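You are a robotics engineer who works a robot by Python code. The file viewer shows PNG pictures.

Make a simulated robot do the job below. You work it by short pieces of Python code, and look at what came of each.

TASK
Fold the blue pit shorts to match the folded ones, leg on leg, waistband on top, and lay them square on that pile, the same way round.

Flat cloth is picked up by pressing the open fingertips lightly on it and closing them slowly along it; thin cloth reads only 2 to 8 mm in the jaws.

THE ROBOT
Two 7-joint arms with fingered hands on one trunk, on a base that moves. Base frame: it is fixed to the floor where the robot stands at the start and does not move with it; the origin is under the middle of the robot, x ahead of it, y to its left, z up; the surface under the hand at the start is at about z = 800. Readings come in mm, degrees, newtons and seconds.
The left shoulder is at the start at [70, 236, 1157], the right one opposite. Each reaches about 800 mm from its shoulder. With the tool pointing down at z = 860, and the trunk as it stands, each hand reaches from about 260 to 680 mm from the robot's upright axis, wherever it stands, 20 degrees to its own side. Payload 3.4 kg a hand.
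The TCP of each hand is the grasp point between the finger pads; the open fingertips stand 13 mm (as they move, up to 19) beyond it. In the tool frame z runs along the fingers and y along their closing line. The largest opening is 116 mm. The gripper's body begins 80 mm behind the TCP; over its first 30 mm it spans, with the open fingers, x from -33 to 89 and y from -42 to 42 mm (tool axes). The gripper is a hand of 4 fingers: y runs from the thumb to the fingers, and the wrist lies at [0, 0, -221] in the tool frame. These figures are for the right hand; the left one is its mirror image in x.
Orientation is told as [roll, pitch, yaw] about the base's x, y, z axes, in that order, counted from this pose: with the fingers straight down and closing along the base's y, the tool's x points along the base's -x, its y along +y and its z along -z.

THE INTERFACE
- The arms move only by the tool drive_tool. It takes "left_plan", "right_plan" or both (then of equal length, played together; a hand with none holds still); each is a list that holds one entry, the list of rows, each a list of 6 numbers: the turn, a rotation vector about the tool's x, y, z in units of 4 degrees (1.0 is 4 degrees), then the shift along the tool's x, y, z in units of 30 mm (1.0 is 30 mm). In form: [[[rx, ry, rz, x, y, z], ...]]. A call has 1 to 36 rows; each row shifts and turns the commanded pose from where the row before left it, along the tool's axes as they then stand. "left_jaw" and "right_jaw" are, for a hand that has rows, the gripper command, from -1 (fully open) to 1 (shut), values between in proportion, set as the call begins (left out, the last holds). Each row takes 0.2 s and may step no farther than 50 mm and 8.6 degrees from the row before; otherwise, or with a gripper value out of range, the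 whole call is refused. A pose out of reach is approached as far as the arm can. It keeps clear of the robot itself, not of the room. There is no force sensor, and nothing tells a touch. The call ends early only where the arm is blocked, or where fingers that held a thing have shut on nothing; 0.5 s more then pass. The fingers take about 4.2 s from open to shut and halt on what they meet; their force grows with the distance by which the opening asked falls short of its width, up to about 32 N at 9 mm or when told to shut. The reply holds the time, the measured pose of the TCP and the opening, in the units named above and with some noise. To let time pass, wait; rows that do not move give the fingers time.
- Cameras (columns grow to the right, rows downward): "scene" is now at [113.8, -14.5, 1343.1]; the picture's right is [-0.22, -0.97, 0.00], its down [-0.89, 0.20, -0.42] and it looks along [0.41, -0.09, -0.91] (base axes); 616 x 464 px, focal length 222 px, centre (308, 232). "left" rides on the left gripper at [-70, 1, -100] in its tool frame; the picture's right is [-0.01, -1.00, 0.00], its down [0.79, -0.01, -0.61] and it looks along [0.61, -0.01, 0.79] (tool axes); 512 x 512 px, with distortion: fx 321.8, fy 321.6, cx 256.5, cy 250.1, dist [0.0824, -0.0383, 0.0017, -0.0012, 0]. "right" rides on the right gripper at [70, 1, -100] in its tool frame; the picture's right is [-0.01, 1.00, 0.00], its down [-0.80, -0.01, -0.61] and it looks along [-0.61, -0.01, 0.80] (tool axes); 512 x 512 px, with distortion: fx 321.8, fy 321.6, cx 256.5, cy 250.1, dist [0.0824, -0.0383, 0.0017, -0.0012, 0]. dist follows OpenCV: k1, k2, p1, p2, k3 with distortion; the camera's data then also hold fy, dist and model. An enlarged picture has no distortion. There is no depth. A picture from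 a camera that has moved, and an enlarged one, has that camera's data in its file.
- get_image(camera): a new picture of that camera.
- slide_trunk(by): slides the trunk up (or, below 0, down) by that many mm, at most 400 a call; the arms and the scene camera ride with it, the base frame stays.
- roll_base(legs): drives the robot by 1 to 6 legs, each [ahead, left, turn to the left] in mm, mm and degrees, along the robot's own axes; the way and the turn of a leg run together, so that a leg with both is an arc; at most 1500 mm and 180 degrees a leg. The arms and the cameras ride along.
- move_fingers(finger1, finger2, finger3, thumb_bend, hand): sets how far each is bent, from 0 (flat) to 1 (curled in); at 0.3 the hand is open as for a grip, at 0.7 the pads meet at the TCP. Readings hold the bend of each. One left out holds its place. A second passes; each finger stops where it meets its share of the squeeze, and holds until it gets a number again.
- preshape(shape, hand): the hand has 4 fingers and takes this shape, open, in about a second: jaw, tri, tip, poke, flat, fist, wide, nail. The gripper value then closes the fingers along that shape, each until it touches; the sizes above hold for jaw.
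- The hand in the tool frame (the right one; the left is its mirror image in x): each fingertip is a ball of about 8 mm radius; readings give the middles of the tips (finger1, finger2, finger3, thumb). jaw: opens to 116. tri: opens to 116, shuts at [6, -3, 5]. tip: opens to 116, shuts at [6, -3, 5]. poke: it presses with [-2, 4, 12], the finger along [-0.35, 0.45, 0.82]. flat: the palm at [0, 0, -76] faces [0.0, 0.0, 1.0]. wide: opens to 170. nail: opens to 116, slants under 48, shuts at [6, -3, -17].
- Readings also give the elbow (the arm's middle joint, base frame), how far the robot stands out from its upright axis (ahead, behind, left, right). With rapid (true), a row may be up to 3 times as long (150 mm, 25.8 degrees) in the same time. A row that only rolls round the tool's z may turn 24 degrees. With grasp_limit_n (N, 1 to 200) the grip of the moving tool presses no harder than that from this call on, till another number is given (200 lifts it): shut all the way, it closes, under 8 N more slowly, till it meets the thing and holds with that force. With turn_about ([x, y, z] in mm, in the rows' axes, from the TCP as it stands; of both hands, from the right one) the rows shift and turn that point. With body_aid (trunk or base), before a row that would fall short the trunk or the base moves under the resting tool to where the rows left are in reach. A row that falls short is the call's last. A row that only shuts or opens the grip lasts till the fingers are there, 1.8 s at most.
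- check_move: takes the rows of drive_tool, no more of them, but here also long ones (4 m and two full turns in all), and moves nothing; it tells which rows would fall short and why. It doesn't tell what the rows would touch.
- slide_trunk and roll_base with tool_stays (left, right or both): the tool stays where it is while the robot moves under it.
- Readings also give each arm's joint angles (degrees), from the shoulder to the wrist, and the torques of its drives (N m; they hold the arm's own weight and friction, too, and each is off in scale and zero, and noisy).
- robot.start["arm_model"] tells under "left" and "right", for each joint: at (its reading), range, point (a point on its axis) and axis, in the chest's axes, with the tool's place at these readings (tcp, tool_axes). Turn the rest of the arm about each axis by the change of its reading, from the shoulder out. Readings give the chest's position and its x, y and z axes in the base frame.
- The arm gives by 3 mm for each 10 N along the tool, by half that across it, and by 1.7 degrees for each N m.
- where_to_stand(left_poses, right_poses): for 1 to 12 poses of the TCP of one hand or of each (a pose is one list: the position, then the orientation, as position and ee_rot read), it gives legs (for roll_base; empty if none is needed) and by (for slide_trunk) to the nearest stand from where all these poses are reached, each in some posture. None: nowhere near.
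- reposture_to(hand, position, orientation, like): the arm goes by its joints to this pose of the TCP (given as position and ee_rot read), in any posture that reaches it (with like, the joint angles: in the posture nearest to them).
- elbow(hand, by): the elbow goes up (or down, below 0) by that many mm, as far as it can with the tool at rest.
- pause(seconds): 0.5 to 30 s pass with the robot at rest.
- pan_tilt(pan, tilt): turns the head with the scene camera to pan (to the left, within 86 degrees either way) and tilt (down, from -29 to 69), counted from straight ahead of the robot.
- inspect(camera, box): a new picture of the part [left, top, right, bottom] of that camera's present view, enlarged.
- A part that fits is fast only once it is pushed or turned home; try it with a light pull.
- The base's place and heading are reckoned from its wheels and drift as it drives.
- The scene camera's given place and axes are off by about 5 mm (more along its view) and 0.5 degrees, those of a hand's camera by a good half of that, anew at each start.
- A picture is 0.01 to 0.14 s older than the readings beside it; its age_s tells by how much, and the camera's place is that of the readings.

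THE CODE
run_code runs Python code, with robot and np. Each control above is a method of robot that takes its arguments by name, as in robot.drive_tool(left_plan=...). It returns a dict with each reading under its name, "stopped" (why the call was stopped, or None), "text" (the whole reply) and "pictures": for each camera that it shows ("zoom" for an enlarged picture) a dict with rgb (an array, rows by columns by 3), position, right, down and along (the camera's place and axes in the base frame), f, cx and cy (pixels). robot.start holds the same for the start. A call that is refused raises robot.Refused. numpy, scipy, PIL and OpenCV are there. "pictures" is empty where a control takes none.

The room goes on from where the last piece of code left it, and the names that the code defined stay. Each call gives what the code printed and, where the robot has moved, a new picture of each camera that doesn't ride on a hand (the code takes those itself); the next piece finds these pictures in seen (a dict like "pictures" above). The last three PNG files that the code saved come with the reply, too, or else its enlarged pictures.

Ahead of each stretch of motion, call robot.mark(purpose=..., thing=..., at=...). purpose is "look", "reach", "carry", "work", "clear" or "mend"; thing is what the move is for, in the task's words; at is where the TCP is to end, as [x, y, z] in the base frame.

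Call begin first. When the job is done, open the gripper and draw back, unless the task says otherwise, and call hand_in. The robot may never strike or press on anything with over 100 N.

Request:
begin()

```text
The code runs in /workdir/runs/start0.
t: 0.0
left_position: [446.0, 82.4, 1097.3]
left_ee_rot: [0.1, 0.0, 0.0]
left_finger_gap: 115.9
left_shape: jaw
left_bend: [0.3, 0.3, 0.3, 0.3]
left_fingertips: [[-19.2, 65.9, 5.4], [19.1, 65.8, 4.7], [18.7, -65.6, 5.0], [-18.8, -65.5, 5.2]]
left_joint angles: [110.6, 29.4, -86.4, 94.4, -70.8, 101.9, -22.3]
left_joint torques: [11.09, -0.78, 7.93, -2.14, -0.18, 0.13, -0.03]
left_elbow: [306.0, 345.0, 1248.0]
right_position: [390.5, -234.0, 1119.7]
right_ee_rot: [0.2, 0.0, -0.3]
right_finger_gap: 115.9
right_shape: jaw
right_bend: [0.3, 0.3, 0.3, 0.3]
right_fingertips: [[18.5, 66.2, 5.8], [-18.4, 65.9, 4.7], [-18.3, -65.7, 4.9], [18.9, -66.1, 5.3]]
right_joint angles: [-15.8, 133.8, 37.1, 113.0, -46.1, 85.5, 132.1]
right_joint torques: [6.76, 3.19, 3.03, -3.33, 0.01, -0.08, 0.08]
right_elbow: [147.0, -422.0, 1345.0]
trunk travel left (down, up): [-664.0, 276.0]
robot x, y, heading: [3.4, 0.7, 0.0]
stands out: [540.0, 260.0, 410.0, 500.0]
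chest position: [2.9, -0.6, 1157.2]
chest axes: [[1.0, 0.0, -0.0025], [0.0, 1.0, 0.0005], [0.0025, -0.0005, 1.0]]
head pan, tilt: [-12.9, 65.1]
at 0 s; pictures: scene
```

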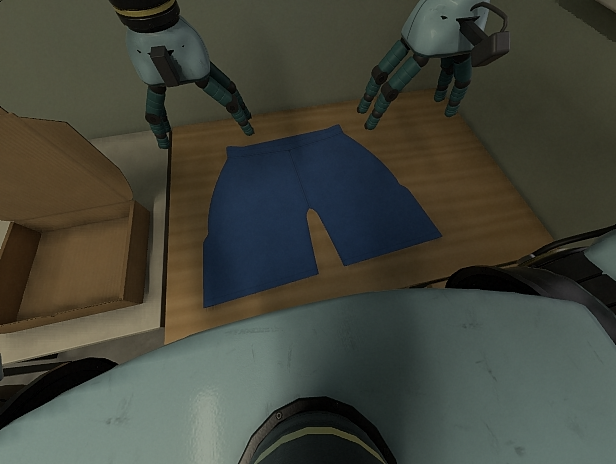

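```python
from PIL import Image
print(robot.start.keys())
print(robot.start['text'] if 'text' in robot.start else '')
for c in ['scene','left','right']:
    r=robot.get_image(camera=c)
    p=r['pictures'][c]
    print(c,{k:v for k,v in p.items() if k!='rgb'})
    Image.fromarray(p['rgb']).save(f'{c}0.png')
print(robot.start['arm_model'])
```

```text
dict_keys(['stopped', 'text', 't', 'left_position', 'left_ee_rot', 'left_finger_gap', 'left_shape', 'left_bend', 'left_fingertips', 'left_joint angles', 'left_joint torques', 'left_elbow', 'right_position', 'right_ee_rot', 'right_finger_gap', 'right_shape', 'right_bend', 'right_fingertips', 'right_joint angles', 'right_joint torques', 'right_elbow', 'trunk travel left (down, up)', 'robot x, y, heading', 'stands out', 'chest position', 'chest axes', 'head pan, tilt', 'pictures', 'arm_model'])
t: 0.0
left_position: [446.0, 82.4, 1097.3]
left_ee_rot: [0.1, 0.0, 0.0]
left_finger_gap: 115.9
left_shape: jaw
left_bend: [0.3, 0.3, 0.3, 0.3]
left_fingertips: [[-19.2, 65.9, 5.4], [19.1, 65.8, 4.7], [18.7, -65.6, 5.0], [-18.8, -65.5, 5.2]]
left_joint angles: [110.6, 29.4, -86.4, 94.4, -70.8, 101.9, -22.3]
left_joint torques: [11.09, -0.78, 7.93, -2.14, -0.18, 0.13, -0.03]
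left_elbow: [306.0, 345.0, 1248.0]
right_position: [390.5, -234.0, 1119.7]
right_ee_rot: [0.2, 0.0, -0.3]
right_finger_gap: 115.9
right_shape: jaw
right_bend: [0.3, 0.3, 0.3, 0.3]
right_fingertips: [[18.5, 66.2, 5.8], [-18.4, 65.9, 4.7], [-18.3, -65.7, 4.9], [18.9, -66.1, 5.3]]
right_joint angles: [-15.8, 133.8, 37.1, 113.0, -46.1, 85.5, 132.1]
right_joint torques: [6.76, 3.19, 3.03, -3.33, 0.01, -0.08, 0.08]
right_elbow: [147.0, -422.0, 1345.0]
trunk travel left (down, up): [-664.0, 276.0]
robot x, y, heading: [3.4, 0.7, 0.0]
stands out: [540.0, 260.0, 410.0, 500.0]
chest position: [2.9, -0.6, 1157.2]
chest axes: [[1.0, 0.0, -0.0025], [0.0, 1.0, 0.0005], [0.0025, -0.0005, 1.0]]
head pan, tilt: [-12.9, 65.1]
scene {'position': array([ 113.8,  -14.5, 1343.1]), 'right': array([-2.236e-01, -9.747e-01,  1.000e-04]), 'down': array([-0.8853,  0.203 , -0.4182]), 'along': array([ 0.4076, -0.0935, -0.9083]), 'f': 221.5, 'cx': 308.0, 'cy': 232.0, 'age_s': 0.12}
left {'position': array([ 515.9,   83.4, 1197.5]), 'right': array([ 0.0125, -1.    , -0.001 ]), 'down': array([-0.7949, -0.0105,  0.6068]), 'along': array([-0.6068, -0.0068, -0.7949]), 'f': 321.8, 'cx': 256.5, 'cy': 250.1, 'fy': 321.6, 'dist': array([ 0.0824, -0.0383,  0.0017, -0.0012,  0.    ]), 'model': 'radial', 'age_s': 0.14}
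right {'position': array([ 320.8, -233.2, 1219.1]), 'right': array([0.0109, 0.9999, 0.0029]), 'down': array([ 0.795 , -0.0104,  0.6065]), 'along': array([ 0.6065, -0.0044, -0.7951]), 'f': 321.8, 'cx': 256.5, 'cy': 250.1, 'fy': 321.6, 'dist': array([ 0.0824, -0.0383,  0.0017, -0.0012,  0.    ]), 'model': 'radial', 'age_s': 0.115}
{'left': {'at': [110.6, 29.4, -86.38, 94.43, -70.82, 101.93, -22.33], 'range': [[-66.0, 170.0], [-23.0, 147.0], [-147.0, 147.0], [2.0, 144.0], [-164.0, 164.0], [-115.0, 115.0], [-172.0, 172.0]], 'point': [[67.1, 169.8, 0.2], [67.1, 236.7, 0.1], [134.0, 277.0, 25.4], [302.4, 346.1, 91.2], [362.8, 270.3, 120.7], [439.4, 83.6, 163.8], [439.7, 83.6, 108.8]], 'axis': [[0.0, -1.0, 0.0005], [-0.3542, 0.0005, 0.9352], [-0.8147, -0.491, -0.3084], [0.3825, -0.0555, -0.9223], [-0.3714, 0.9047, -0.2085], [0.9247, 0.3807, 0.0045], [-0.0048, 0.0, 1.0]], 'slides': [False, False, False, False, False, False, False], 'tcp': [440.5, 83.6, -57.7], 'tool_axes': [[-1.0, -0.0008, -0.0048], [-0.0008, 1.0, 0.0], [0.0048, 0.0, -1.0]]}, 'right': {'at': [-15.81, 133.78, 37.06, 112.96, -46.09, 85.55, 132.13], 'range': [[-66.0, 170.0], [-23.0, 147.0], [-147.0, 147.0], [2.0, 144.0], [-164.0, 164.0], [-115.0, 115.0], [-172.0, 172.0]], 'point': [[67.1, -168.6, 0.3], [67.1, -235.5, 0.4], [82.4, -294.7, 55.1], [143.6, -420.9, 188.5], [230.6, -370.6, 201.3], [383.9, -233.3, 186.2], [384.1, -233.2, 131.2]], 'axis': [[0.0, -1.0, 0.0005], [-0.9628, 0.0001, 0.2701], [0.1869, -0.7217, 0.6666], [-0.4247, 0.5525, 0.7172], [0.7427, 0.6656, -0.073], [-0.6675, 0.7446, -0.0018], [0.0047, 0.0018, -1.0]], 'slides': [False, False, False, False, False, False, False], 'tcp': [384.9, -232.9, -35.2], 'tool_axes': [[-1.0, 0.0046, -0.0047], [0.0046, 1.0, 0.0018], [0.0047, 0.0018, -1.0]]}}
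at 0 s; pictures: scene0.png, left0.png, right0.png
```

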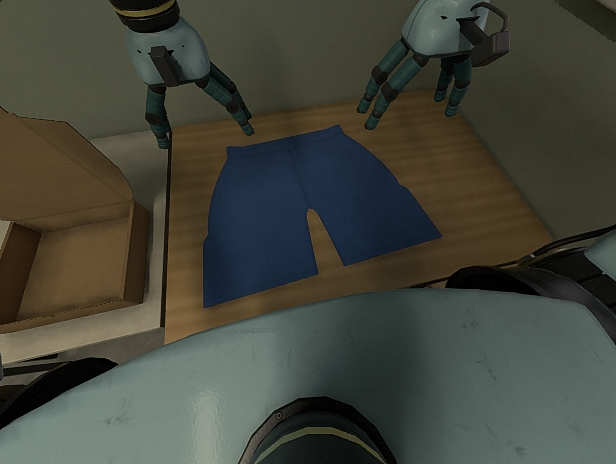

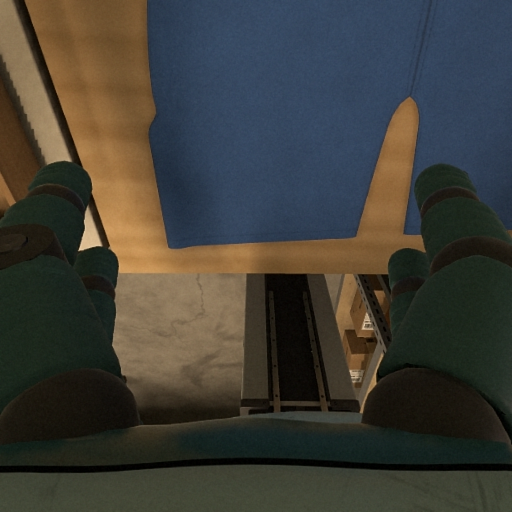

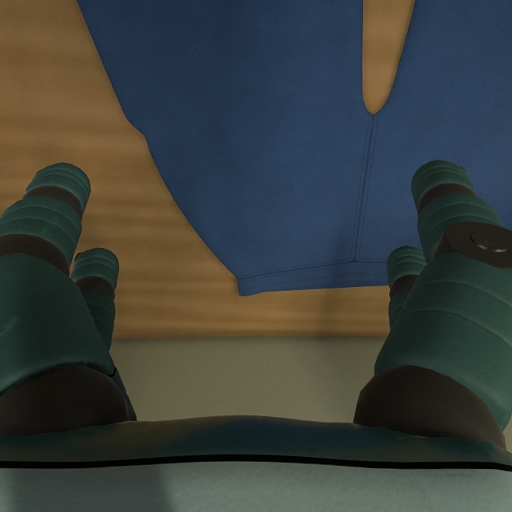

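```python
robot.mark(purpose="look", thing="pile of folded shorts", at=[446,82,1097])
r=robot.pan_tilt(pan=45,tilt=50)
print(r['text'])
```

```text
t: 1.7
left_position: [445.6, 82.7, 1097.4]
left_ee_rot: [0.1, 0.1, 0.0]
left_finger_gap: 115.9
left_shape: jaw
left_bend: [0.3, 0.3, 0.3, 0.3]
left_fingertips: [[-19.2, 65.9, 5.4], [19.1, 65.8, 4.7], [18.7, -65.6, 5.0], [-18.8, -65.5, 5.2]]
left_joint angles: [110.6, 29.4, -86.4, 94.5, -70.8, 102.0, -22.3]
left_joint torques: [11.23, -0.44, 7.89, -2.25, -0.18, 0.15, -0.03]
left_elbow: [305.0, 346.0, 1248.0]
right_position: [390.8, -234.3, 1120.1]
right_ee_rot: [0.2, 0.1, -0.3]
right_finger_gap: 115.9
right_shape: jaw
right_bend: [0.3, 0.3, 0.3, 0.3]
right_fingertips: [[18.5, 66.2, 5.8], [-18.4, 65.9, 4.7], [-18.3, -65.7, 4.9], [18.9, -66.1, 5.3]]
right_joint angles: [-15.8, 133.8, 37.1, 112.8, -46.0, 85.7, 132.0]
right_joint torques: [6.63, 3.27, 3.0, -3.34, 0.04, -0.04, 0.08]
right_elbow: [147.0, -422.0, 1345.0]
trunk travel left (down, up): [-664.0, 276.0]
robot x, y, heading: [3.4, 0.7, 0.0]
stands out: [540.0, 260.0, 410.0, 500.0]
chest position: [2.9, -0.6, 1157.2]
chest axes: [[1.0, 0.0, -0.0025], [0.0, 1.0, 0.0005], [0.0025, -0.0005, 1.0]]
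head pan, tilt: [45.0, 50.1]
at 2 s; pictures: scene
```

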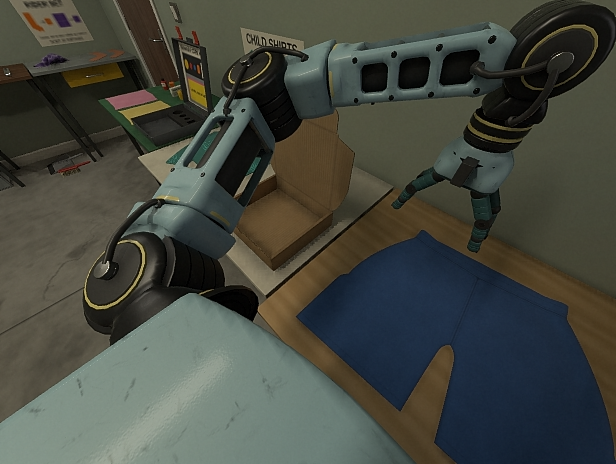

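```python
r=robot.inspect(camera='scene',box=[120,20,400,240])
Image.fromarray(r['pictures']['zoom']['rgb']).save('z1.png')
r=robot.pan_tilt(pan=-60,tilt=45)
```

```text
at 4 s; pictures: scene, z1.png
```

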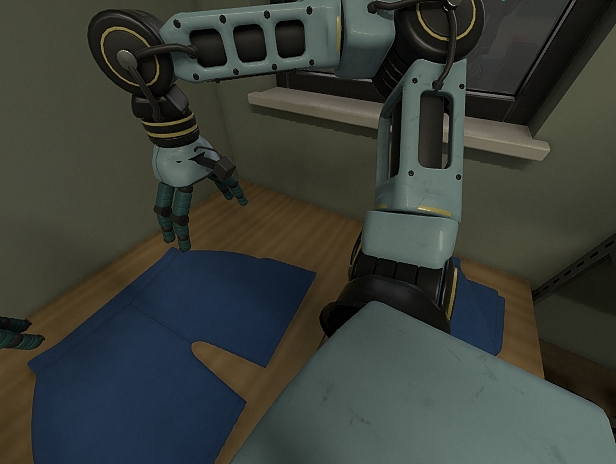

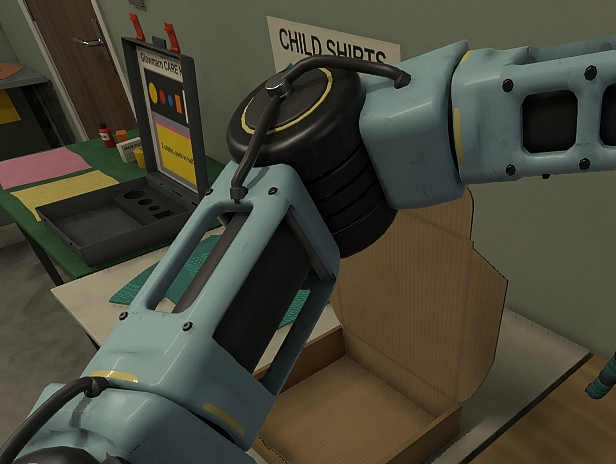

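```python
import cv2
def ray(p,u,v):
    fy=p.get('fy',p['f'])
    if 'dist' in p and p['dist'] is not None:
        K=np.array([[p['f'],0,p['cx']],[0,fy,p['cy']],[0,0,1.]])
        xy=cv2.undistortPoints(np.array([[[u,v]]],float),K,np.array(p['dist'],float))[0,0]
    else:
        xy=[(u-p['cx'])/p['f'],(v-p['cy'])/fy]
    return np.array(p['along'])+xy[0]*np.array(p['right'])+xy[1]*np.array(p['down'])
def bp(p,u,v,z=800):
    d=ray(p,u,v);o=np.array(p['position'])
    return o+d*(z-o[2])/d[2]
def proj(p,P):
    P=np.atleast_2d(np.array(P,float))-np.array(p['position'])
    X=P@np.array(p['right']);Y=P@np.array(p['down']);Z=P@np.array(p['along'])
    Z=np.where(Z<1e-3,np.nan,Z)
    x=X/Z;y=Y/Z
    if 'dist' in p and p['dist'] is not None:
        k1,k2,p1,p2,k3=p['dist'];r2=x*x+y*y
        k=1+k1*r2+k2*r2**2+k3*r2**3
        k=np.where(r2>1.8,np.nan,k)
        x,y=x*k+2*p1*x*y+p2*(r2+2*x*x),y*k+p1*(r2+2*y*y)+2*p2*x*y
    return np.stack([p['cx']+p['f']*x,p['cy']+p.get('fy',p['f'])*y],1)
def ortho(p,xr,yr,z=800,s=1.0,grid=50,gain=1.0):
    # top view: up = +x, left = +y
    xs=np.arange(xr[1],xr[0],-1/s);ys=np.arange(yr[1],yr[0],-1/s)
    X,Y=np.meshgrid(xs,ys,indexing='ij')
    uv=proj(p,np.stack([X.ravel(),Y.ravel(),np.full(X.size,z)],1))
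    uv=np.nan_to_num(uv,nan=-100).astype(np.float32)
    im=cv2.remap(p['rgb'],uv[:,0].reshape(X.shape),uv[:,1].reshape(X.shape),cv2.INTER_CUBIC)
    im=np.clip(im*float(gain),0,255).astype(np.uint8).copy()
    if grid:
        ov=im.copy()
        for x in range(int(np.ceil(xr[0]/grid)*grid),int(xr[1]),grid):
            r=int(round((xr[1]-x)*s));cv2.line(ov,(0,r),(im.shape[1],r),(255,255,255),1)
        for y in range(int(np.ceil(yr[0]/grid)*grid),int(yr[1]),grid):
            c=int(round((yr[1]-y)*s));cv2.line(ov,(c,0),(c,im.shape[0]),(255,255,255),1)
        im=cv2.addWeighted(im,0.82,ov,0.18,0)
        for x in range(int(np.ceil(xr[0]/grid)*grid),int(xr[1]),grid):
            r=int(round((xr[1]-x)*s));cv2.putText(im,str(x),(2,r-2),0,0.38,(255,255,0),1)
        for y in range(int(np.ceil(yr[0]/grid)*grid),int(yr[1]),grid):
            c=int(round((yr[1]-y)*s));cv2.putText(im,str(y),(c+2,12),0,0.38,(255,255,0),1)
    return im
def save(im,n): Image.fromarray(im).save(n)
pR=seen['scene']
print({k:v for k,v in pR.items() if k!='rgb'})
save(ortho(pR,(-400,800),(-1000,300),s=0.7,grid=100,gain=1.5),'o1.png')
p0=robot.start['pictures']['scene']
save(ortho(p0,(100,800),(-600,400),s=1,grid=50,gain=1.5),'o0.png')
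r=robot.inspect(camera='scene',box=[420,230,560,380])
save(r['pictures']['zoom']['rgb'],'z1.png')
```

```text
{'position': array([  95.2,  -73.3, 1368.9]), 'right': array([-0.8665, -0.4993,  0.0019]), 'down': array([-0.3554,  0.6141, -0.7047]), 'along': array([ 0.3507, -0.6113, -0.7095]), 'f': 221.5, 'cx': 308.0, 'cy': 232.0, 'age_s': 0.138}
at 4 s; pictures: o1.png, o0.png, z1.png
```

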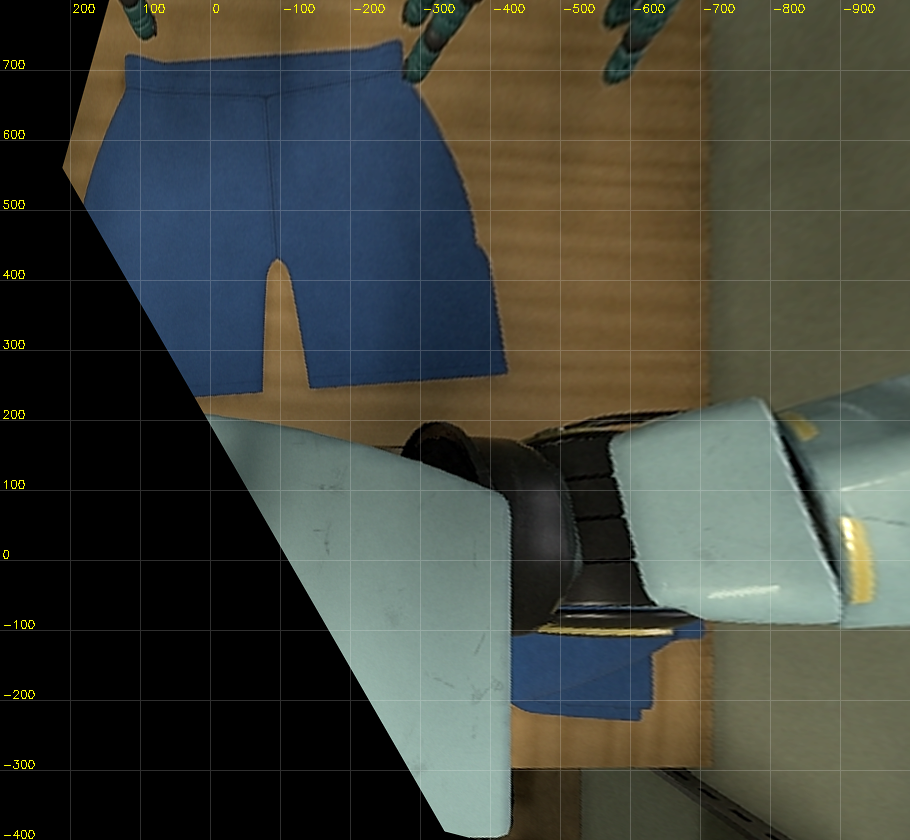

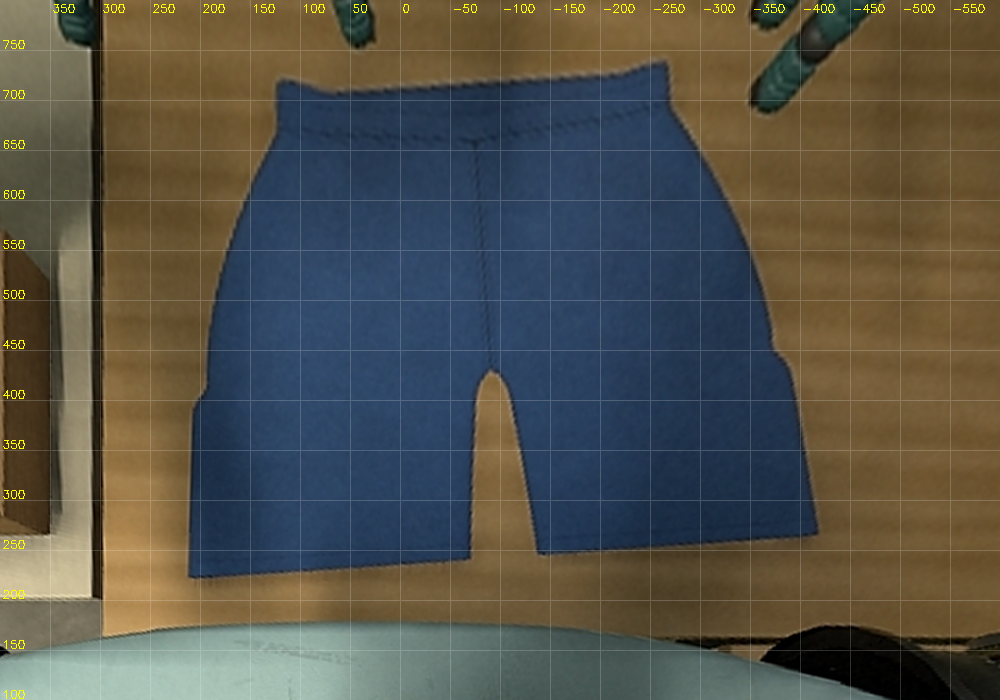

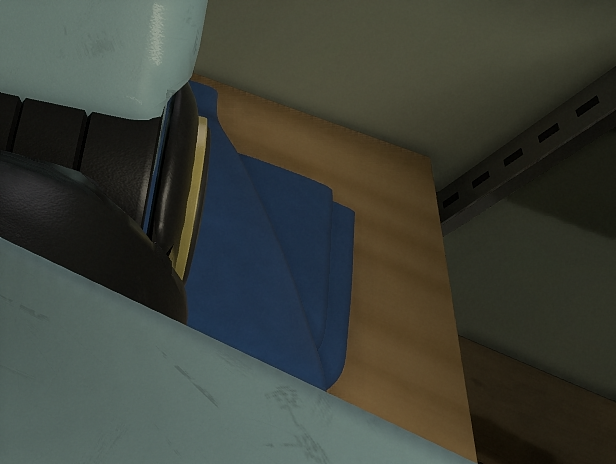

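```python
pL=robot.get_image(camera='left')['pictures']['left']
pRh=robot.get_image(camera='right')['pictures']['right']
def tri(obs):
    A=np.zeros((3,3));b=np.zeros(3)
    for p,u,v in obs:
        d=ray(p,u,v);d/=np.linalg.norm(d);M=np.eye(3)-np.outer(d,d);A+=M;b+=M@np.array(p['position'])
    X=np.linalg.solve(A,b)
    return X,[np.round(proj(p,X)[0]-[u,v],1) for p,u,v in obs]
print('crotch',tri([(pL,410,96),(pRh,373,115),(p0,310,208),(pR,193,342)]))
print('crotch hands',tri([(pL,410,96),(pRh,373,115)]))
print('hemL',tri([(pL,169,248),(p0,203.5,308)]))
print('waistR',tri([(pRh,240,295),(p0,339,125)]))
save(ortho(pL,(0,700),(-400,400),s=1,gain=1.3),'o1.png')
save(ortho(pRh,(300,900),(-600,200),s=1,gain=1.3),'o2.png')
r=robot.inspect(camera='left',box=[110,250,400,440])
save(np.clip(r['pictures']['zoom']['rgb']*1.8,0,255).astype(np.uint8),'z1.png')
```

```text
crotch (array([431.52027306, -92.98038554, 798.10486629]), [array([ 3.7, -1.1]), array([-2.1, -2.5]), array([-0.1, -0.3]), array([-2. ,  2.1])])
crotch hands (array([432.36068266, -89.56107092, 799.81559872]), [array([ 1.4, -1.5]), array([ 1. , -1.4])])
hemL (array([220.37581929, 210.05359616, 807.48986309]), [array([ 1.5, -0.4]), array([-1.2,  0.3])])
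waistR (array([ 738.6974845 , -267.50024621,  798.8969961 ]), [array([-0.5, -2. ]), array([-0.4, -1.1])])
at 4 s; pictures: o1.png, o2.png, z1.png
```

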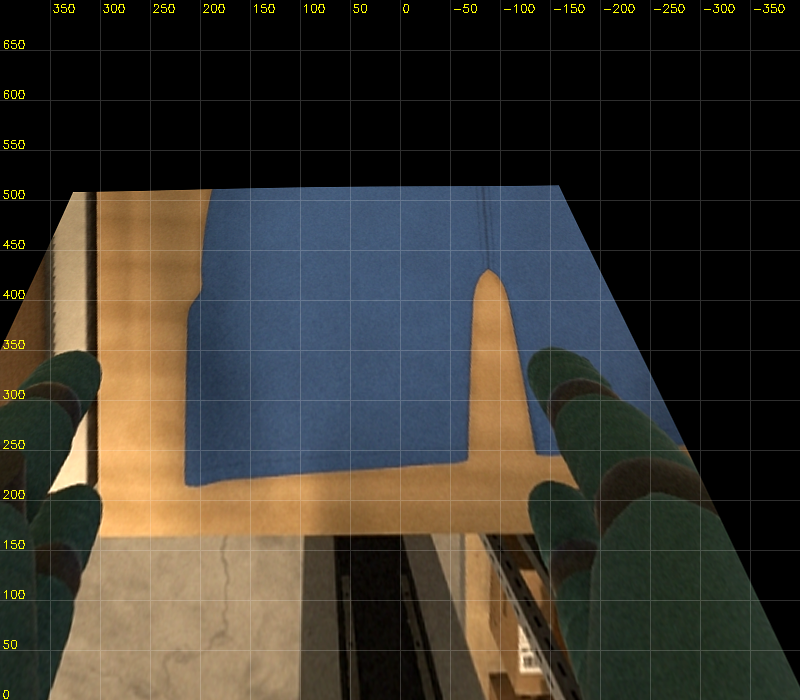

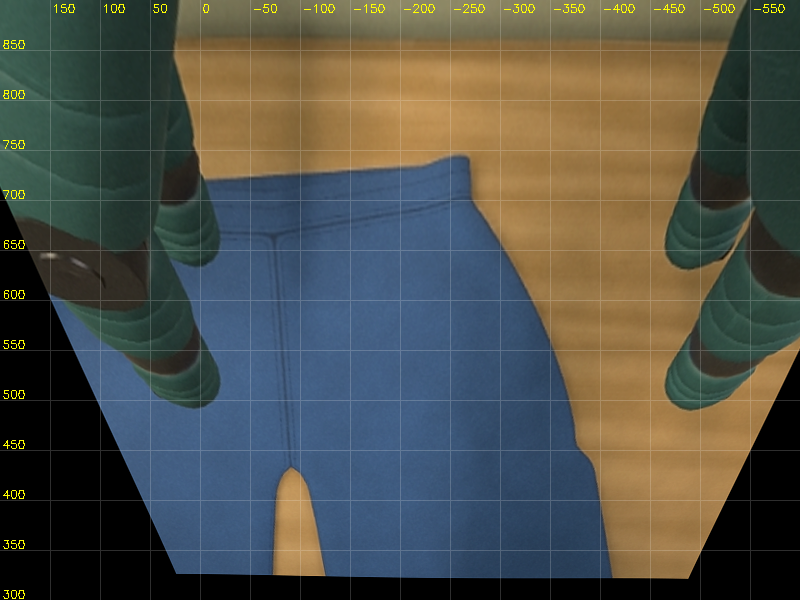

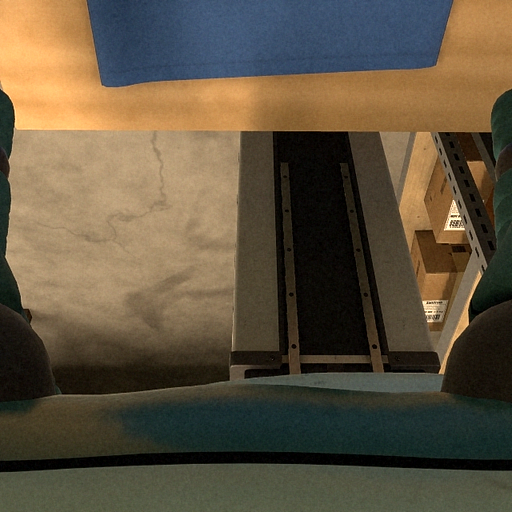

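```python
from scipy.spatial.transform import Rotation as Rot, Slerp
R0=np.diag([-1.,1,-1])
def RM(rpy): return Rot.from_euler('xyz',rpy,degrees=True).as_matrix()@R0
def RPY(R): return Rot.from_matrix(R@R0).as_euler('xyz',degrees=True)
last=robot.start
cmd={h:(np.array(last[h+'_position'],float),RM(last[h+'_ee_rot'])) for h in['left','right']}
def rows_from(p,R,poses):
    rows=[]
    for q,Q in poses:
        rv=Rot.from_matrix(R.T@Q).as_rotvec(degrees=True)/4
        sh=R.T@(np.array(q)-p)/30
        rows.append([float(x) for x in np.r_[rv,sh]]);p,R=np.array(q,float),Q
    return rows
def lin(a,b,n=None,step=40,ang=7.5,ease=False):
    (p,R),(q,Q)=a,b
    p=np.array(p,float);q=np.array(q,float)
    rv=Rot.from_matrix(R.T@Q).as_rotvec()
    if n is None: n=int(max(1,np.ceil(np.linalg.norm(q-p)/step),np.ceil(np.degrees(np.linalg.norm(rv))/ang)))
    ts=np.arange(1,n+1)/n
    if ease: ts=0.5*ts+0.5*(0.5-0.5*np.cos(np.pi*ts))
    return [(p+(q-p)*t,R@Rot.from_rotvec(rv*t).as_matrix()) for t in ts]
AM=robot.start['arm_model']
def fk(h,q):
    m=AM[h];T=np.eye(4);pts=[]
    for i in range(7):
        a=np.array(m['axis'][i]);a=a/np.linalg.norm(a);c=np.array(m['point'][i])
        pts.append(T[:3,:3]@c+T[:3,3])
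        Ri=Rot.from_rotvec(a*np.radians(q[i]-m['at'][i])).as_matrix()
        Ti=np.eye(4);Ti[:3,:3]=Ri;Ti[:3,3]=c-Ri@c;T=T@Ti
    return T[:3,:3]@np.array(m['tcp'])+T[:3,3],T[:3,:3]@np.array(m['tool_axes']).T,np.array(pts)
for P,rpy in [([60,-500,1130],[0,30,0]),([100,-500,1130],[0,45,0]),([100,-480,1130],[0,40,-20]),([0,-500,1130],[0,30,-30])]:
    ps=lin(cmd['right'],(P,RM(rpy)))
    r=robot.check_move(right_plan=[rows_from(*cmd['right'],ps)])
    print(P,rpy,RM(rpy)[:,2].round(2),r['text'])
for u,v in [(248,97),(549,148)]:
    d=ray(pR,u,v);o=pR['position']
    for y in(-640,-680,-710): print(y,(o+d*(y-o[1])/d[1]).round())
```

```text
[60, -500, 1130] [0, 30, 0] [-0.5   0.   -0.87] right hand would fall short: row 10, 11 (row 10: joint 2, 6 at its end (1 is at the shoulder); short by 36.0 mm and 2.0 degrees; another posture of the arm reaches the last pose; with body_aid the robot looks for a place from which the rows are in reach)
right fingertips at the last pose, as now bent (base frame): [[40.0, -434.0, 1136.0], [73.0, -434.0, 1117.0], [73.0, -566.0, 1117.0], [40.0, -566.0, 1136.0]]
[100, -500, 1130] [0, 45, 0] [-0.71  0.   -0.71] right hand would fall short: row 10 (row 10: joint 2, 6 at its end (1 is at the shoulder); short by 26.0 mm and 3.0 degrees; another posture of the arm reaches the last pose; with body_aid the robot looks for a place from which the rows are in reach)
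right fingertips at the last pose, as now bent (base frame): [[82.0, -434.0, 1141.0], [109.0, -434.0, 1114.0], [109.0, -566.0, 1114.0], [82.0, -566.0, 1141.0]]
[100, -480, 1130] [0, 40, -20] [-0.6   0.22 -0.77] right hand would fall short: row 10 (row 10: joint 2, 6 at its end (1 is at the shoulder); short by 29.0 mm and 3.0 degrees; another posture of the arm reaches the last pose; with body_aid the robot looks for a place from which the rows are in reach)
right fingertips at the last pose, as now bent (base frame): [[105.0, -411.0, 1139.0], [132.0, -421.0, 1115.0], [87.0, -545.0, 1115.0], [60.0, -535.0, 1139.0]]
[0, -500, 1130] [0, 30, -30] [-0.43  0.25 -0.87] right hand would fall short: row 9, 10, 11, 12 (row 9: joint 2, 6 at its end (1 is at the shoulder); short by 26.0 mm and 2.0 degrees; another posture of the arm reaches the last pose; with body_aid the robot looks for a place from which the rows are in reach)
right fingertips at the last pose, as now bent (base frame): [[15.0, -433.0, 1136.0], [44.0, -450.0, 1117.0], [-22.0, -564.0, 1117.0], [-50.0, -548.0, 1136.0]]
-640 [ 630. -640. 1182.]
-680 [ 667. -680. 1169.]
-710 [ 696. -710. 1159.]
-640 [ -92. -640. 1189.]
-680 [-105. -680. 1176.]
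-710 [-115. -710. 1167.]
at 4 s; pictures: scene
```

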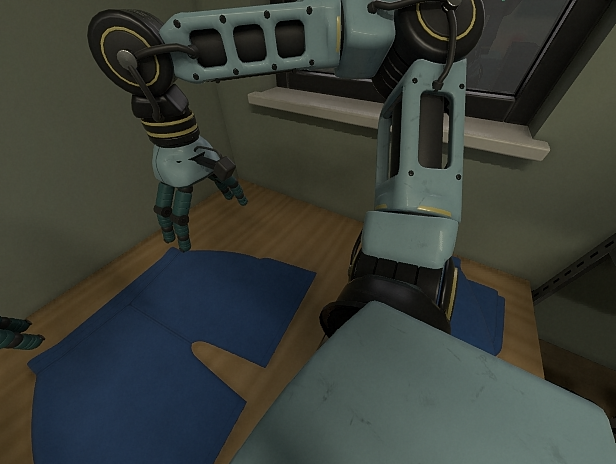

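```python
CAM={'right':dict(pos=np.array([70,1,-100.]),right=np.array([-0.01,1,0]),down=np.array([-0.8,-0.01,-0.61]),along=np.array([-0.61,-0.01,0.8])),
     'left':dict(pos=np.array([-70,1,-100.]),right=np.array([-0.01,-1,0]),down=np.array([0.79,-0.01,-0.61]),along=np.array([0.61,-0.01,0.79]))}
def vcam(h,P,R):
    c=CAM[h]
    return dict(position=np.array(P)+R@c['pos'],right=R@c['right'],down=R@c['down'],along=R@c['along'],f=321.8,cx=256.5,cy=250.1)
pile=[[80,-400,830],[80,-680,830],[-230,-620,830],[-230,-400,830],[130,-280,800]]
for P,rpy in [([200,-480,1150],[0,60,0]),([180,-470,1120],[0,55,0]),([150,-480,1100],[0,50,0]),([150,-480,1080],[0,55,10]),([150,-480,1050],[0,55,10]),([200,-450,1100],[0,60,15]),([250,-430,1100],[0,65,15]),([100,-500,1050],[0,45,0]),([120,-500,1100],[0,45,0])]:
    ps=lin(cmd['right'],(P,RM(rpy)))
    r=robot.check_move(right_plan=[rows_from(*cmd['right'],ps)])
    v=vcam('right',P,RM(rpy))
    print(P,rpy,v['position'].round(),proj(v,pile).round().tolist(),'\n   ',r['text'].split('\n')[0][:200])
```

```text
[200, -480, 1150] [0, 60, 0] [ 252. -479. 1261.] [[313.0, 255.0], [120.0, 257.0], [180.0, 98.0], [301.0, 96.0], [394.0, 294.0]] 
    right hand would fall short: row 7, 8, 9 (row 7: joint 2, 6 at its end (1 is at the shoulder); short by 5.0 mm and 1.0 degrees; another posture of the arm reaches the last pose; with body_aid the robo
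[180, -470, 1120] [0, 55, 0] [ 222. -469. 1235.] [[310.0, 240.0], [102.0, 243.0], [165.0, 62.0], [299.0, 60.0], [396.0, 281.0]] 
    every row is in reach
[150, -480, 1100] [0, 50, 0] [ 182. -479. 1218.] [[322.0, 238.0], [99.0, 240.0], [161.0, 34.0], [311.0, 32.0], [411.0, 280.0]] 
    every row is in reach
[150, -480, 1080] [0, 55, 10] [ 191. -472. 1195.] [[335.0, 265.0], [107.0, 229.0], [208.0, 44.0], [355.0, 62.0], [426.0, 328.0]] 
    every row is in reach
[150, -480, 1050] [0, 55, 10] [ 191. -472. 1165.] [[341.0, 258.0], [95.0, 219.0], [205.0, 25.0], [361.0, 43.0], [439.0, 326.0]] 
    every row is in reach
[200, -450, 1100] [0, 60, 15] [ 250. -436. 1211.] [[320.0, 253.0], [119.0, 206.0], [226.0, 60.0], [354.0, 82.0], [402.0, 319.0]] 
    every row is in reach
[250, -430, 1100] [0, 65, 15] [ 309. -413. 1206.] [[312.0, 236.0], [123.0, 195.0], [225.0, 71.0], [342.0, 90.0], [392.0, 299.0]] 
    right hand would fall short: row 8, 9 (row 8: joint 2, 6 at its end (1 is at the shoulder); short by 3.0 mm and 1.0 degrees; another posture of the arm reaches the last pose; with body_aid the robot l
[100, -500, 1050] [0, 45, 0] [ 121. -499. 1170.] [[351.0, 253.0], [90.0, 256.0], [156.0, -2.0], [339.0, -5.0], [452.0, 300.0]] 
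    every row is in reach
[120, -500, 1100] [0, 45, 0] [ 141. -499. 1220.] [[339.0, 242.0], [112.0, 245.0], [168.0, 19.0], [329.0, 16.0], [427.0, 283.0]] 
    every row is in reach
at 4 s; pictures: scene
```

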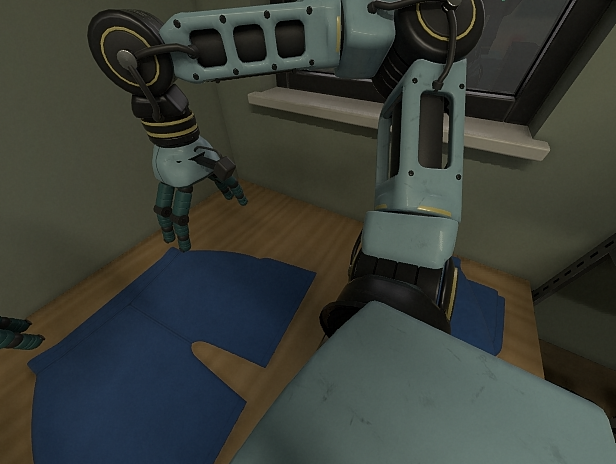

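```python
def short(r):
    print('t',r['t'],'stopped',r['stopped'])
    for h in['left','right']:
        print(h,r[h+'_position'],r[h+'_ee_rot'],'gap',r[h+'_finger_gap'],'q',r[h+'_joint angles'])
    print('base',r['robot x, y, heading'],'chest',r['chest position'])
def drive(left=None,right=None,check=False,quiet=False,**kw):
    global last
    a={}
    if left is not None: a['left_plan']=[rows_from(*cmd['left'],left)]
    if right is not None: a['right_plan']=[rows_from(*cmd['right'],right)]
    if check:
        r=robot.check_move(**a);print(r['text']);return r
    r=robot.drive_tool(**a,**kw);last=r
    for h,ps in(('left',left),('right',right)):
        if ps is not None: cmd[h]=(np.array(ps[-1][0],float),ps[-1][1])
    if not quiet: short(r)
    if r['stopped']: print(r['text'])
    return r
P=[170,-505,1100];rpy=[0,55,3]
ps=lin(cmd['right'],(P,RM(rpy)),n=12,ease=True)
r=drive(right=ps,check=True)
if 'every row' in r['text']:
    robot.mark(purpose="look",thing="pile of folded shorts",at=P)
    r=drive(right=ps)
    pP=robot.get_image(camera='right')['pictures']['right']
    save(pP['rgb'],'r1.png')
    save(ortho(pP,(-350,400),(-800,-100),z=820,s=1.2,gain=1.5),'o1.png')
```

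```text
every row is in reach
right fingertips at the last pose, as now bent (base frame): [[150.0, -440.0, 1114.0], [172.0, -438.0, 1082.0], [179.0, -570.0, 1083.0], [157.0, -571.0, 1114.0]]
t 6.8 stopped None
left [445.6, 82.2, 1097.5] [0.1, 0.1, 0.0] gap 115.9 q [110.7, 29.4, -86.3, 94.3, -70.7, 102.1, -22.4]
right [170.2, -505.3, 1100.2] [0.3, 55.2, 3.3] gap 115.9 q [4.2, 139.0, -29.7, 107.8, -55.5, 115.3, 77.1]
base [3.4, 0.7, 0.0] chest [2.4, -1.2, 1156.4]
at 7 s; pictures: scene, r1.png, o1.png
```

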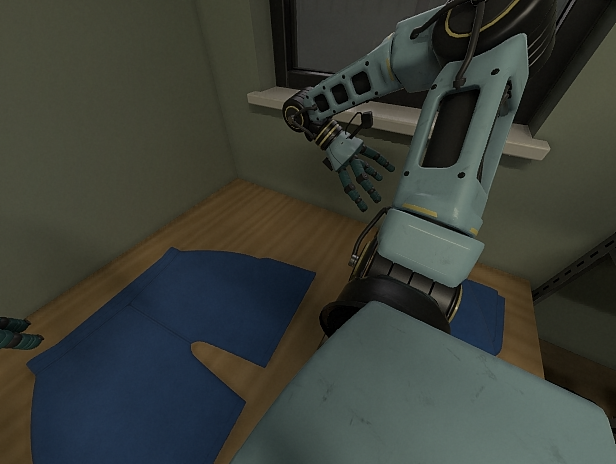

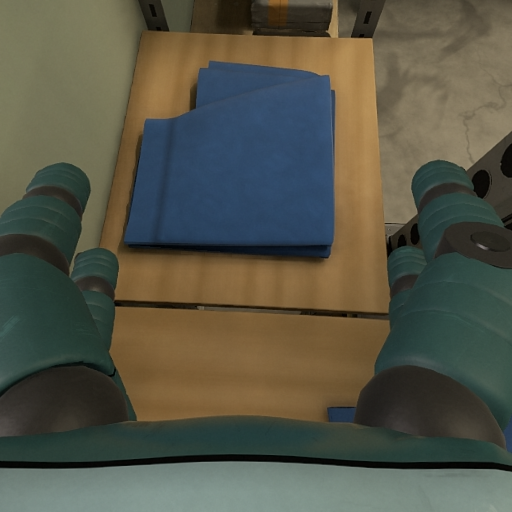

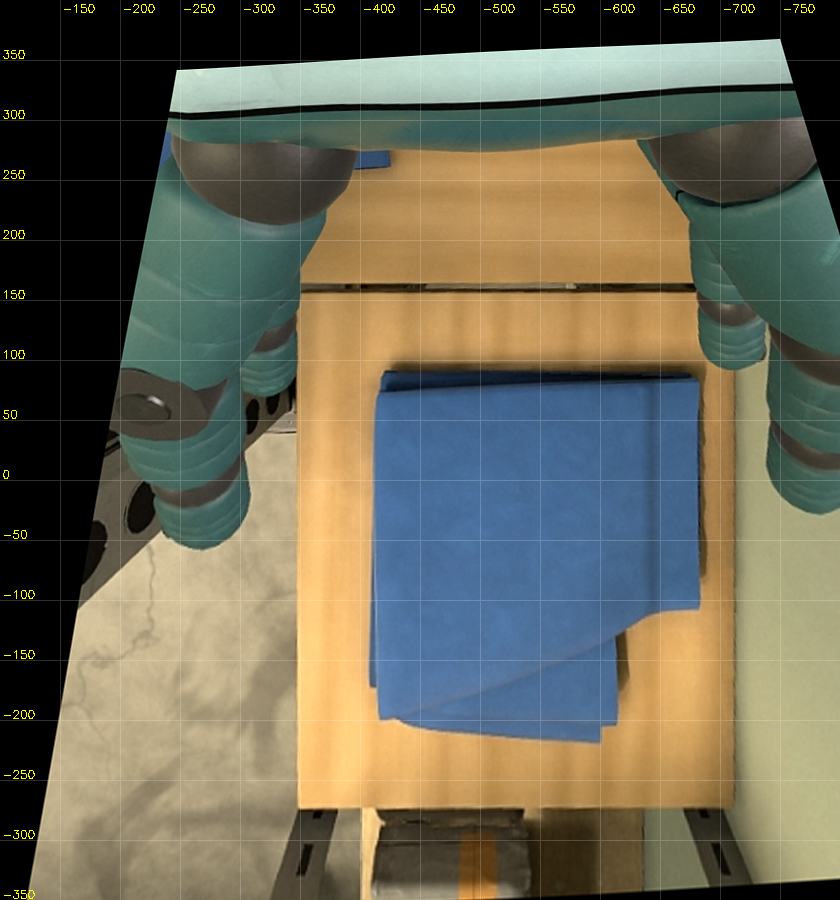

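```python
def zoom(cam,box,name,gain=1.5):
    r=robot.inspect(camera=cam,box=box);z=r['pictures']['zoom']
    save(np.clip(z['rgb']*float(gain),0,255).astype(np.uint8),name);return z
zP=zoom('right',[110,40,350,280],'z1.png',1.6)
zS=zoom('scene',[440,260,540,370],'z2.png',2.0)
z3=zoom('right',[230,170,350,290],'z3.png',1.8)
```

```text
at 7 s; pictures: z1.png, z2.png, z3.png
```

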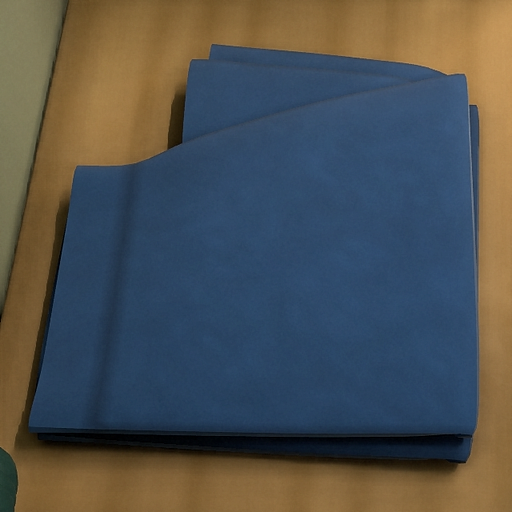

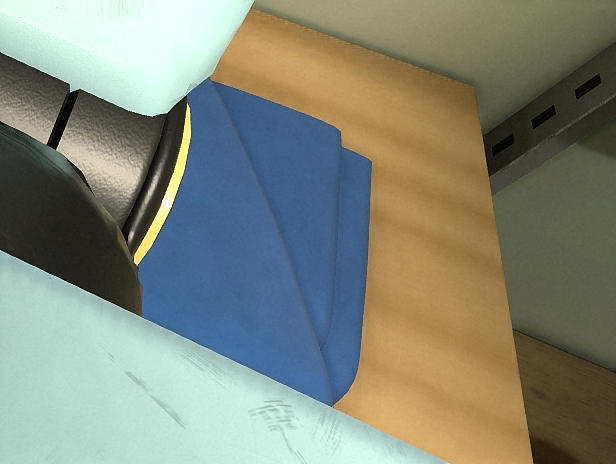

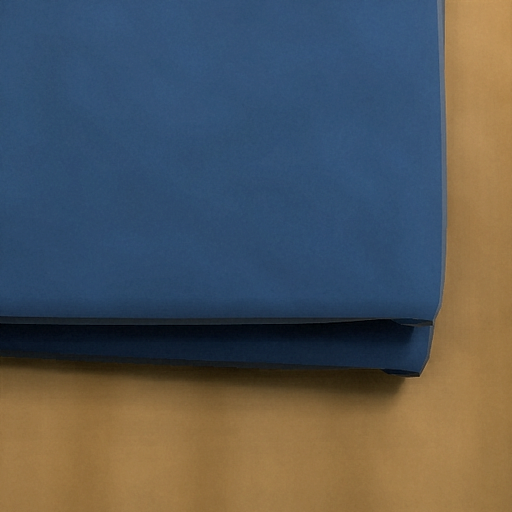

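```python
np.set_printoptions(suppress=True,precision=1,linewidth=150)
print('hem top',tri([(zP,191,60),(zS,341,131)]))
print('hem low',tri([(zP,211,45),(zS,372,161)]))
print('table corner',tri([(pP,143,31),(zS,475,86)]))
print('junction',tri([(zP,182,143),(zS,212,80)]))
for z in (800,810,820,830,840):
    print(z,[bp(zP,u,v,z)[:2].round().tolist() for u,v in [(76,166),(29,429),(474,434),(466,74),(191,60),(211,45),(466,461),(479,106)]])
print('side table',[bp(pP,u,v,800)[:2].round().tolist() for u,v in [(143,31),(373,39),(389,314),(116,301),(116,307),(328,408)]])
S=dict(hemLo=bp(pL,169,248),hemLi=bp(pL,356,237),hemRi=bp(pL,405,234),crotch=bp(pL,410,96),wR=bp(pRh,240,295),wR0=bp(p0,339,125),wL0=bp(p0,227,146.5),hemRo0=bp(p0,442.5,236.5),hemLo0=bp(p0,203.5,308),hemRoP=bp(pP,328,408))
for k,v in S.items():print(k,v)
```

```text
hem top (array([-205.5, -613.5,  816.4]), [array([0.7, 1.3]), array([ 1.4, -0.6])])
hem low (array([-223.9, -601.1,  813.3]), [array([0.5, 1.1]), array([ 1.2, -0.5])])
table corner (array([-299. , -721.4,  796.5]), [array([0.1, 0.2]), array([ 0.2, -0.2])])
junction (array([-127.9, -610.9,  820.4]), [array([0.7, 1.5]), array([ 1.5, -0.6])])
800 [[-123.0, -691.0], [77.0, -690.0], [67.0, -410.0], [-220.0, -410.0], [-224.0, -619.0], [-239.0, -605.0], [85.0, -415.0], [-190.0, -401.0]]
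810 [[-115.0, -687.0], [81.0, -685.0], [70.0, -412.0], [-210.0, -412.0], [-213.0, -616.0], [-228.0, -602.0], [88.0, -417.0], [-181.0, -403.0]]
820 [[-107.0, -682.0], [84.0, -681.0], [74.0, -414.0], [-199.0, -414.0], [-203.0, -613.0], [-218.0, -600.0], [91.0, -419.0], [-171.0, -406.0]]
830 [[-99.0, -678.0], [87.0, -676.0], [77.0, -417.0], [-189.0, -417.0], [-192.0, -610.0], [-207.0, -597.0], [94.0, -421.0], [-161.0, -408.0]]
840 [[-91.0, -673.0], [90.0, -672.0], [81.0, -419.0], [-178.0, -419.0], [-182.0, -607.0], [-196.0, -595.0], [97.0, -424.0], [-152.0, -411.0]]
side table [[-295.0, -720.0], [-296.0, -338.0], [155.0, -342.0], [156.0, -686.0], [163.0, -684.0], [265.0, -420.0]]
hemLo [213.8 215.  800. ]
hemLi [238.4 -68.4 800. ]
hemRi [ 244.6 -138.6  800. ]
crotch [430.8 -88.5 800. ]
wR [ 742.7 -266.7  800. ]
wR0 [ 732.  -266.7  800. ]
wL0 [718.1 119.7 800. ]
hemRo0 [ 264.2 -418.1  800. ]
hemLo0 [221.9 210.6 800. ]
hemRoP [ 264.9 -419.9  800. ]
at 7 s; pictures: none, as the robot has not moved
```

```python
def tilt_R(yaw,lean_dir,lean):
    # tool with closing line turned by yaw, fingers leaning toward world heading lean_dir by lean degrees
    a=np.radians(lean_dir);ax=np.array([np.sin(a),-np.cos(a),0])
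    return Rot.from_rotvec(ax*np.radians(lean)).as_matrix()@RM([0,0,yaw])
print(tilt_R(0,0,30)[:,2],tilt_R(0,90,30)[:,2])
def pose6(P,R): return [float(x) for x in np.r_[P,RPY(R)]]
for lw,lh in[(0,0),(30,0),(40,0),(40,-20)]:
  W=[pose6(P,tilt_R(3,0,lw)) for P in([690,100,812],[700,-75,990],[710,-250,815])]
  H=[pose6(P,tilt_R(3,0,lh)) for P in([250,190,812],[270,-100,1090],[290,-395,815])]
  for nm,(L,Rr) in dict(Lwaist=(W,H),Lhem=(H,W)).items():
    for sel in([0,1,2],[0,1],[1,2],[0],[2]):
        try:
            r=robot.where_to_stand(left_poses=[L[i] for i in sel],right_poses=[Rr[i] for i in sel]);print(lw,lh,nm,sel,r['text'].replace('\n',' | ')[:160])
        except Exception as e: print(e)
```

```text
[ 0.5  0.  -0.9] [ 0.   0.5 -0.9]
0 0 Lwaist [0, 1, 2] legs: None | by: None
0 0 Lwaist [0, 1] legs: None | by: None
0 0 Lwaist [1, 2] legs: None | by: None
0 0 Lwaist [0] legs: None | by: None
0 0 Lwaist [2] legs: [[75.0, -75.0, 0.0], [0.0, 0.0, -60.0]] | by: 0.0
0 0 Lhem [0, 1, 2] legs: None | by: None
0 0 Lhem [0, 1] legs: None | by: None
0 0 Lhem [1, 2] legs: None | by: None
0 0 Lhem [0] legs: [[75.0, -75.0, 0.0], [0.0, 0.0, 60.0]] | by: 0.0
0 0 Lhem [2] legs: None | by: None
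30 0 Lwaist [0, 1, 2] legs: None | by: None
30 0 Lwaist [0, 1] legs: None | by: None
30 0 Lwaist [1, 2] legs: [[0.0, -75.0, 0.0], [0.0, 0.0, -30.0]] | by: -100.0
30 0 Lwaist [0] legs: [] | by: -100.0
30 0 Lwaist [2] legs: [[75.0, -75.0, 0.0], [0.0, 0.0, -60.0]] | by: 0.0
30 0 Lhem [0, 1, 2] legs: None | by: None
30 0 Lhem [0, 1] legs: [[0.0, -75.0, 0.0], [0.0, 0.0, 30.0]] | by: 0.0
30 0 Lhem [1, 2] legs: None | by: None
30 0 Lhem [0] legs: [[0.0, 0.0, 60.0]] | by: 0.0
30 0 Lhem [2] legs: None | by: None
40 0 Lwaist [0, 1, 2] legs: None | by: None
40 0 Lwaist [0, 1] legs: None | by: None
40 0 Lwaist [1, 2] legs: [[0.0, -75.0, 0.0], [0.0, 0.0, -30.0]] | by: -100.0
40 0 Lwaist [0] legs: [] | by: -100.0
40 0 Lwaist [2] legs: [[75.0, -75.0, 0.0], [0.0, 0.0, -30.0]] | by: -100.0
40 0 Lhem [0, 1, 2] legs: None | by: None
40 0 Lhem [0, 1] legs: [[0.0, 0.0, 15.0]] | by: 0.0
40 0 Lhem [1, 2] legs: None | by: None
40 0 Lhem [0] legs: [[0.0, 0.0, 30.0]] | by: -100.0
40 0 Lhem [2] legs: None | by: None
40 -20 Lwaist [0, 1, 2] legs: None | by: None
40 -20 Lwaist [0, 1] legs: [[75.0, -75.0, 0.0], [0.0, 0.0, 15.0]] | by: -100.0
40 -20 Lwaist [1, 2] legs: [[75.0, -75.0, 0.0], [0.0, 0.0, -15.0]] | by: -100.0
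40 -20 Lwaist [0] legs: [[75.0, -75.0, 0.0], [0.0, 0.0, 15.0]] | by: -100.0
40 -20 Lwaist [2] legs: [[75.0, -75.0, 0.0], [0.0, 0.0, -30.0]] | by: -100.0
40 -20 Lhem [0, 1, 2] legs: None | by: None
40 -20 Lhem [0, 1] legs: [[75.0, -75.0, 0.0], [0.0, 0.0, 15.0]] | by: 0.0
40 -20 Lhem [1, 2] legs: None | by: None
40 -20 Lhem [0] legs: [[0.0, 0.0, 30.0]] | by: -100.0
40 -20 Lhem [2] legs: None | by: None
at 7 s; pictures: scene
```

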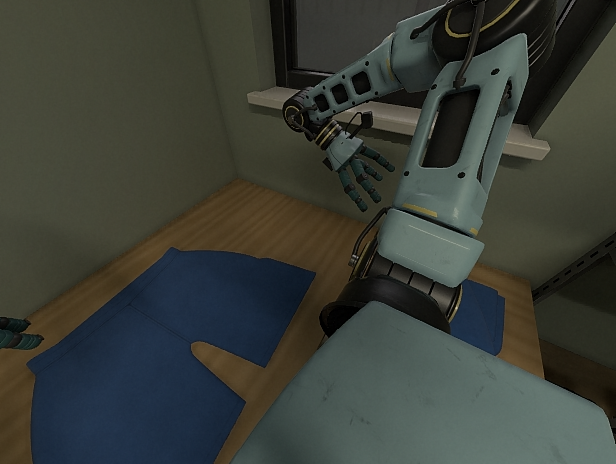

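```python
from scipy.interpolate import PchipInterpolator
def curve(keys,n,ease=0.5):
    # keys: [x,y,z,yaw,leanx,leany]; lean = fingers' lean toward +x / +y in degrees
    K=np.array(keys,float)
    d=np.maximum(np.linalg.norm(np.diff(K[:,:3],axis=0),axis=1)/45,np.linalg.norm(np.diff(K[:,3:],axis=0),axis=1)/8)+1e-6
    s=np.r_[0,np.cumsum(d)]/d.sum()
    t=np.arange(1,n+1)/n;t=(1-ease)*t+ease*(0.5-0.5*np.cos(np.pi*t))
    V=PchipInterpolator(s,K)(t)
    return [kp(v) for v in V]
def kp(v):
    v=np.array(v,float)
    return (v[:3],tilt_R(v[3],np.degrees(np.arctan2(v[5],v[4])),np.hypot(v[4],v[5])))
def key(h,near_yaw=0):
    p,R=cmd[h];z=R[:,2];lean=np.degrees(np.arccos(np.clip(-z[2],-1,1)));a=np.arctan2(z[1],z[0])
    T=tilt_R(0,np.degrees(a),lean)@R0.T
    yaw=RPY(T.T@R)[2];yaw+=360*round((near_yaw-yaw)/360)
    return [*p,yaw,lean*np.cos(a),lean*np.sin(a)]
def maxstep(h,ps):
    r=np.array(rows_from(*cmd[h],ps));return round(np.linalg.norm(r[:,:3],axis=1).max()*4,1),round(np.linalg.norm(r[:,3:],axis=1).max()*30,1)
print(np.array(key('right')),np.array(key('left')))
A=[245,-300,1030,25,-38,-5]
ps=curve([key('right'),A],8)
print(maxstep('right',ps))
v=vcam('right',*kp(A));print(v['position'],proj(v,[[0,-250,100],[-260,0,100],[-270,-370,100],[100,-250,200]]))
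ps2=curve([A,[310,-80,980,110,-10,0],[255,175,890,183.5,0,0]],22)+[kp([252,180,815,183.5,0,0])]
psl=curve([key('left'),[560,130,1070,0,0,0]],len(ps)+len(ps2))
r=drive(right=ps+ps2,left=psl,check=True)
```

```text
[ 170.  -505.  1100.     3.   -54.9   -2.9] [ 446.    82.4 1097.3   -0.     0.     0.1]
(np.float64(4.2), np.float64(36.3))
[ 257.  -318.7 1150. ] [[245.6 183.5]
 [338.  142.4]
 [240.9  93.3]
 [238.7 207.8]]
right hand would fall short: row 21, 22, 23, 24, 25, 26, 27, 28, 29, 30, 31 (row 21: joint 1, 2 at its end (1 is at the shoulder); short by 21.0 mm and 6.0 degrees; another posture of the arm reaches the last pose; with body_aid the robot looks for a place from which the rows are in reach)
left fingertips at the last pose, as now bent (base frame): [[578.0, 197.0, 1066.0], [540.0, 197.0, 1066.0], [540.0, 65.0, 1066.0], [578.0, 65.0, 1066.0]]
right fingertips at the last pose, as now bent (base frame): [[273.0, 115.0, 810.0], [236.0, 113.0, 810.0], [227.0, 244.0, 810.0], [265.0, 247.0, 810.0]]
at 7 s; pictures: scene
```

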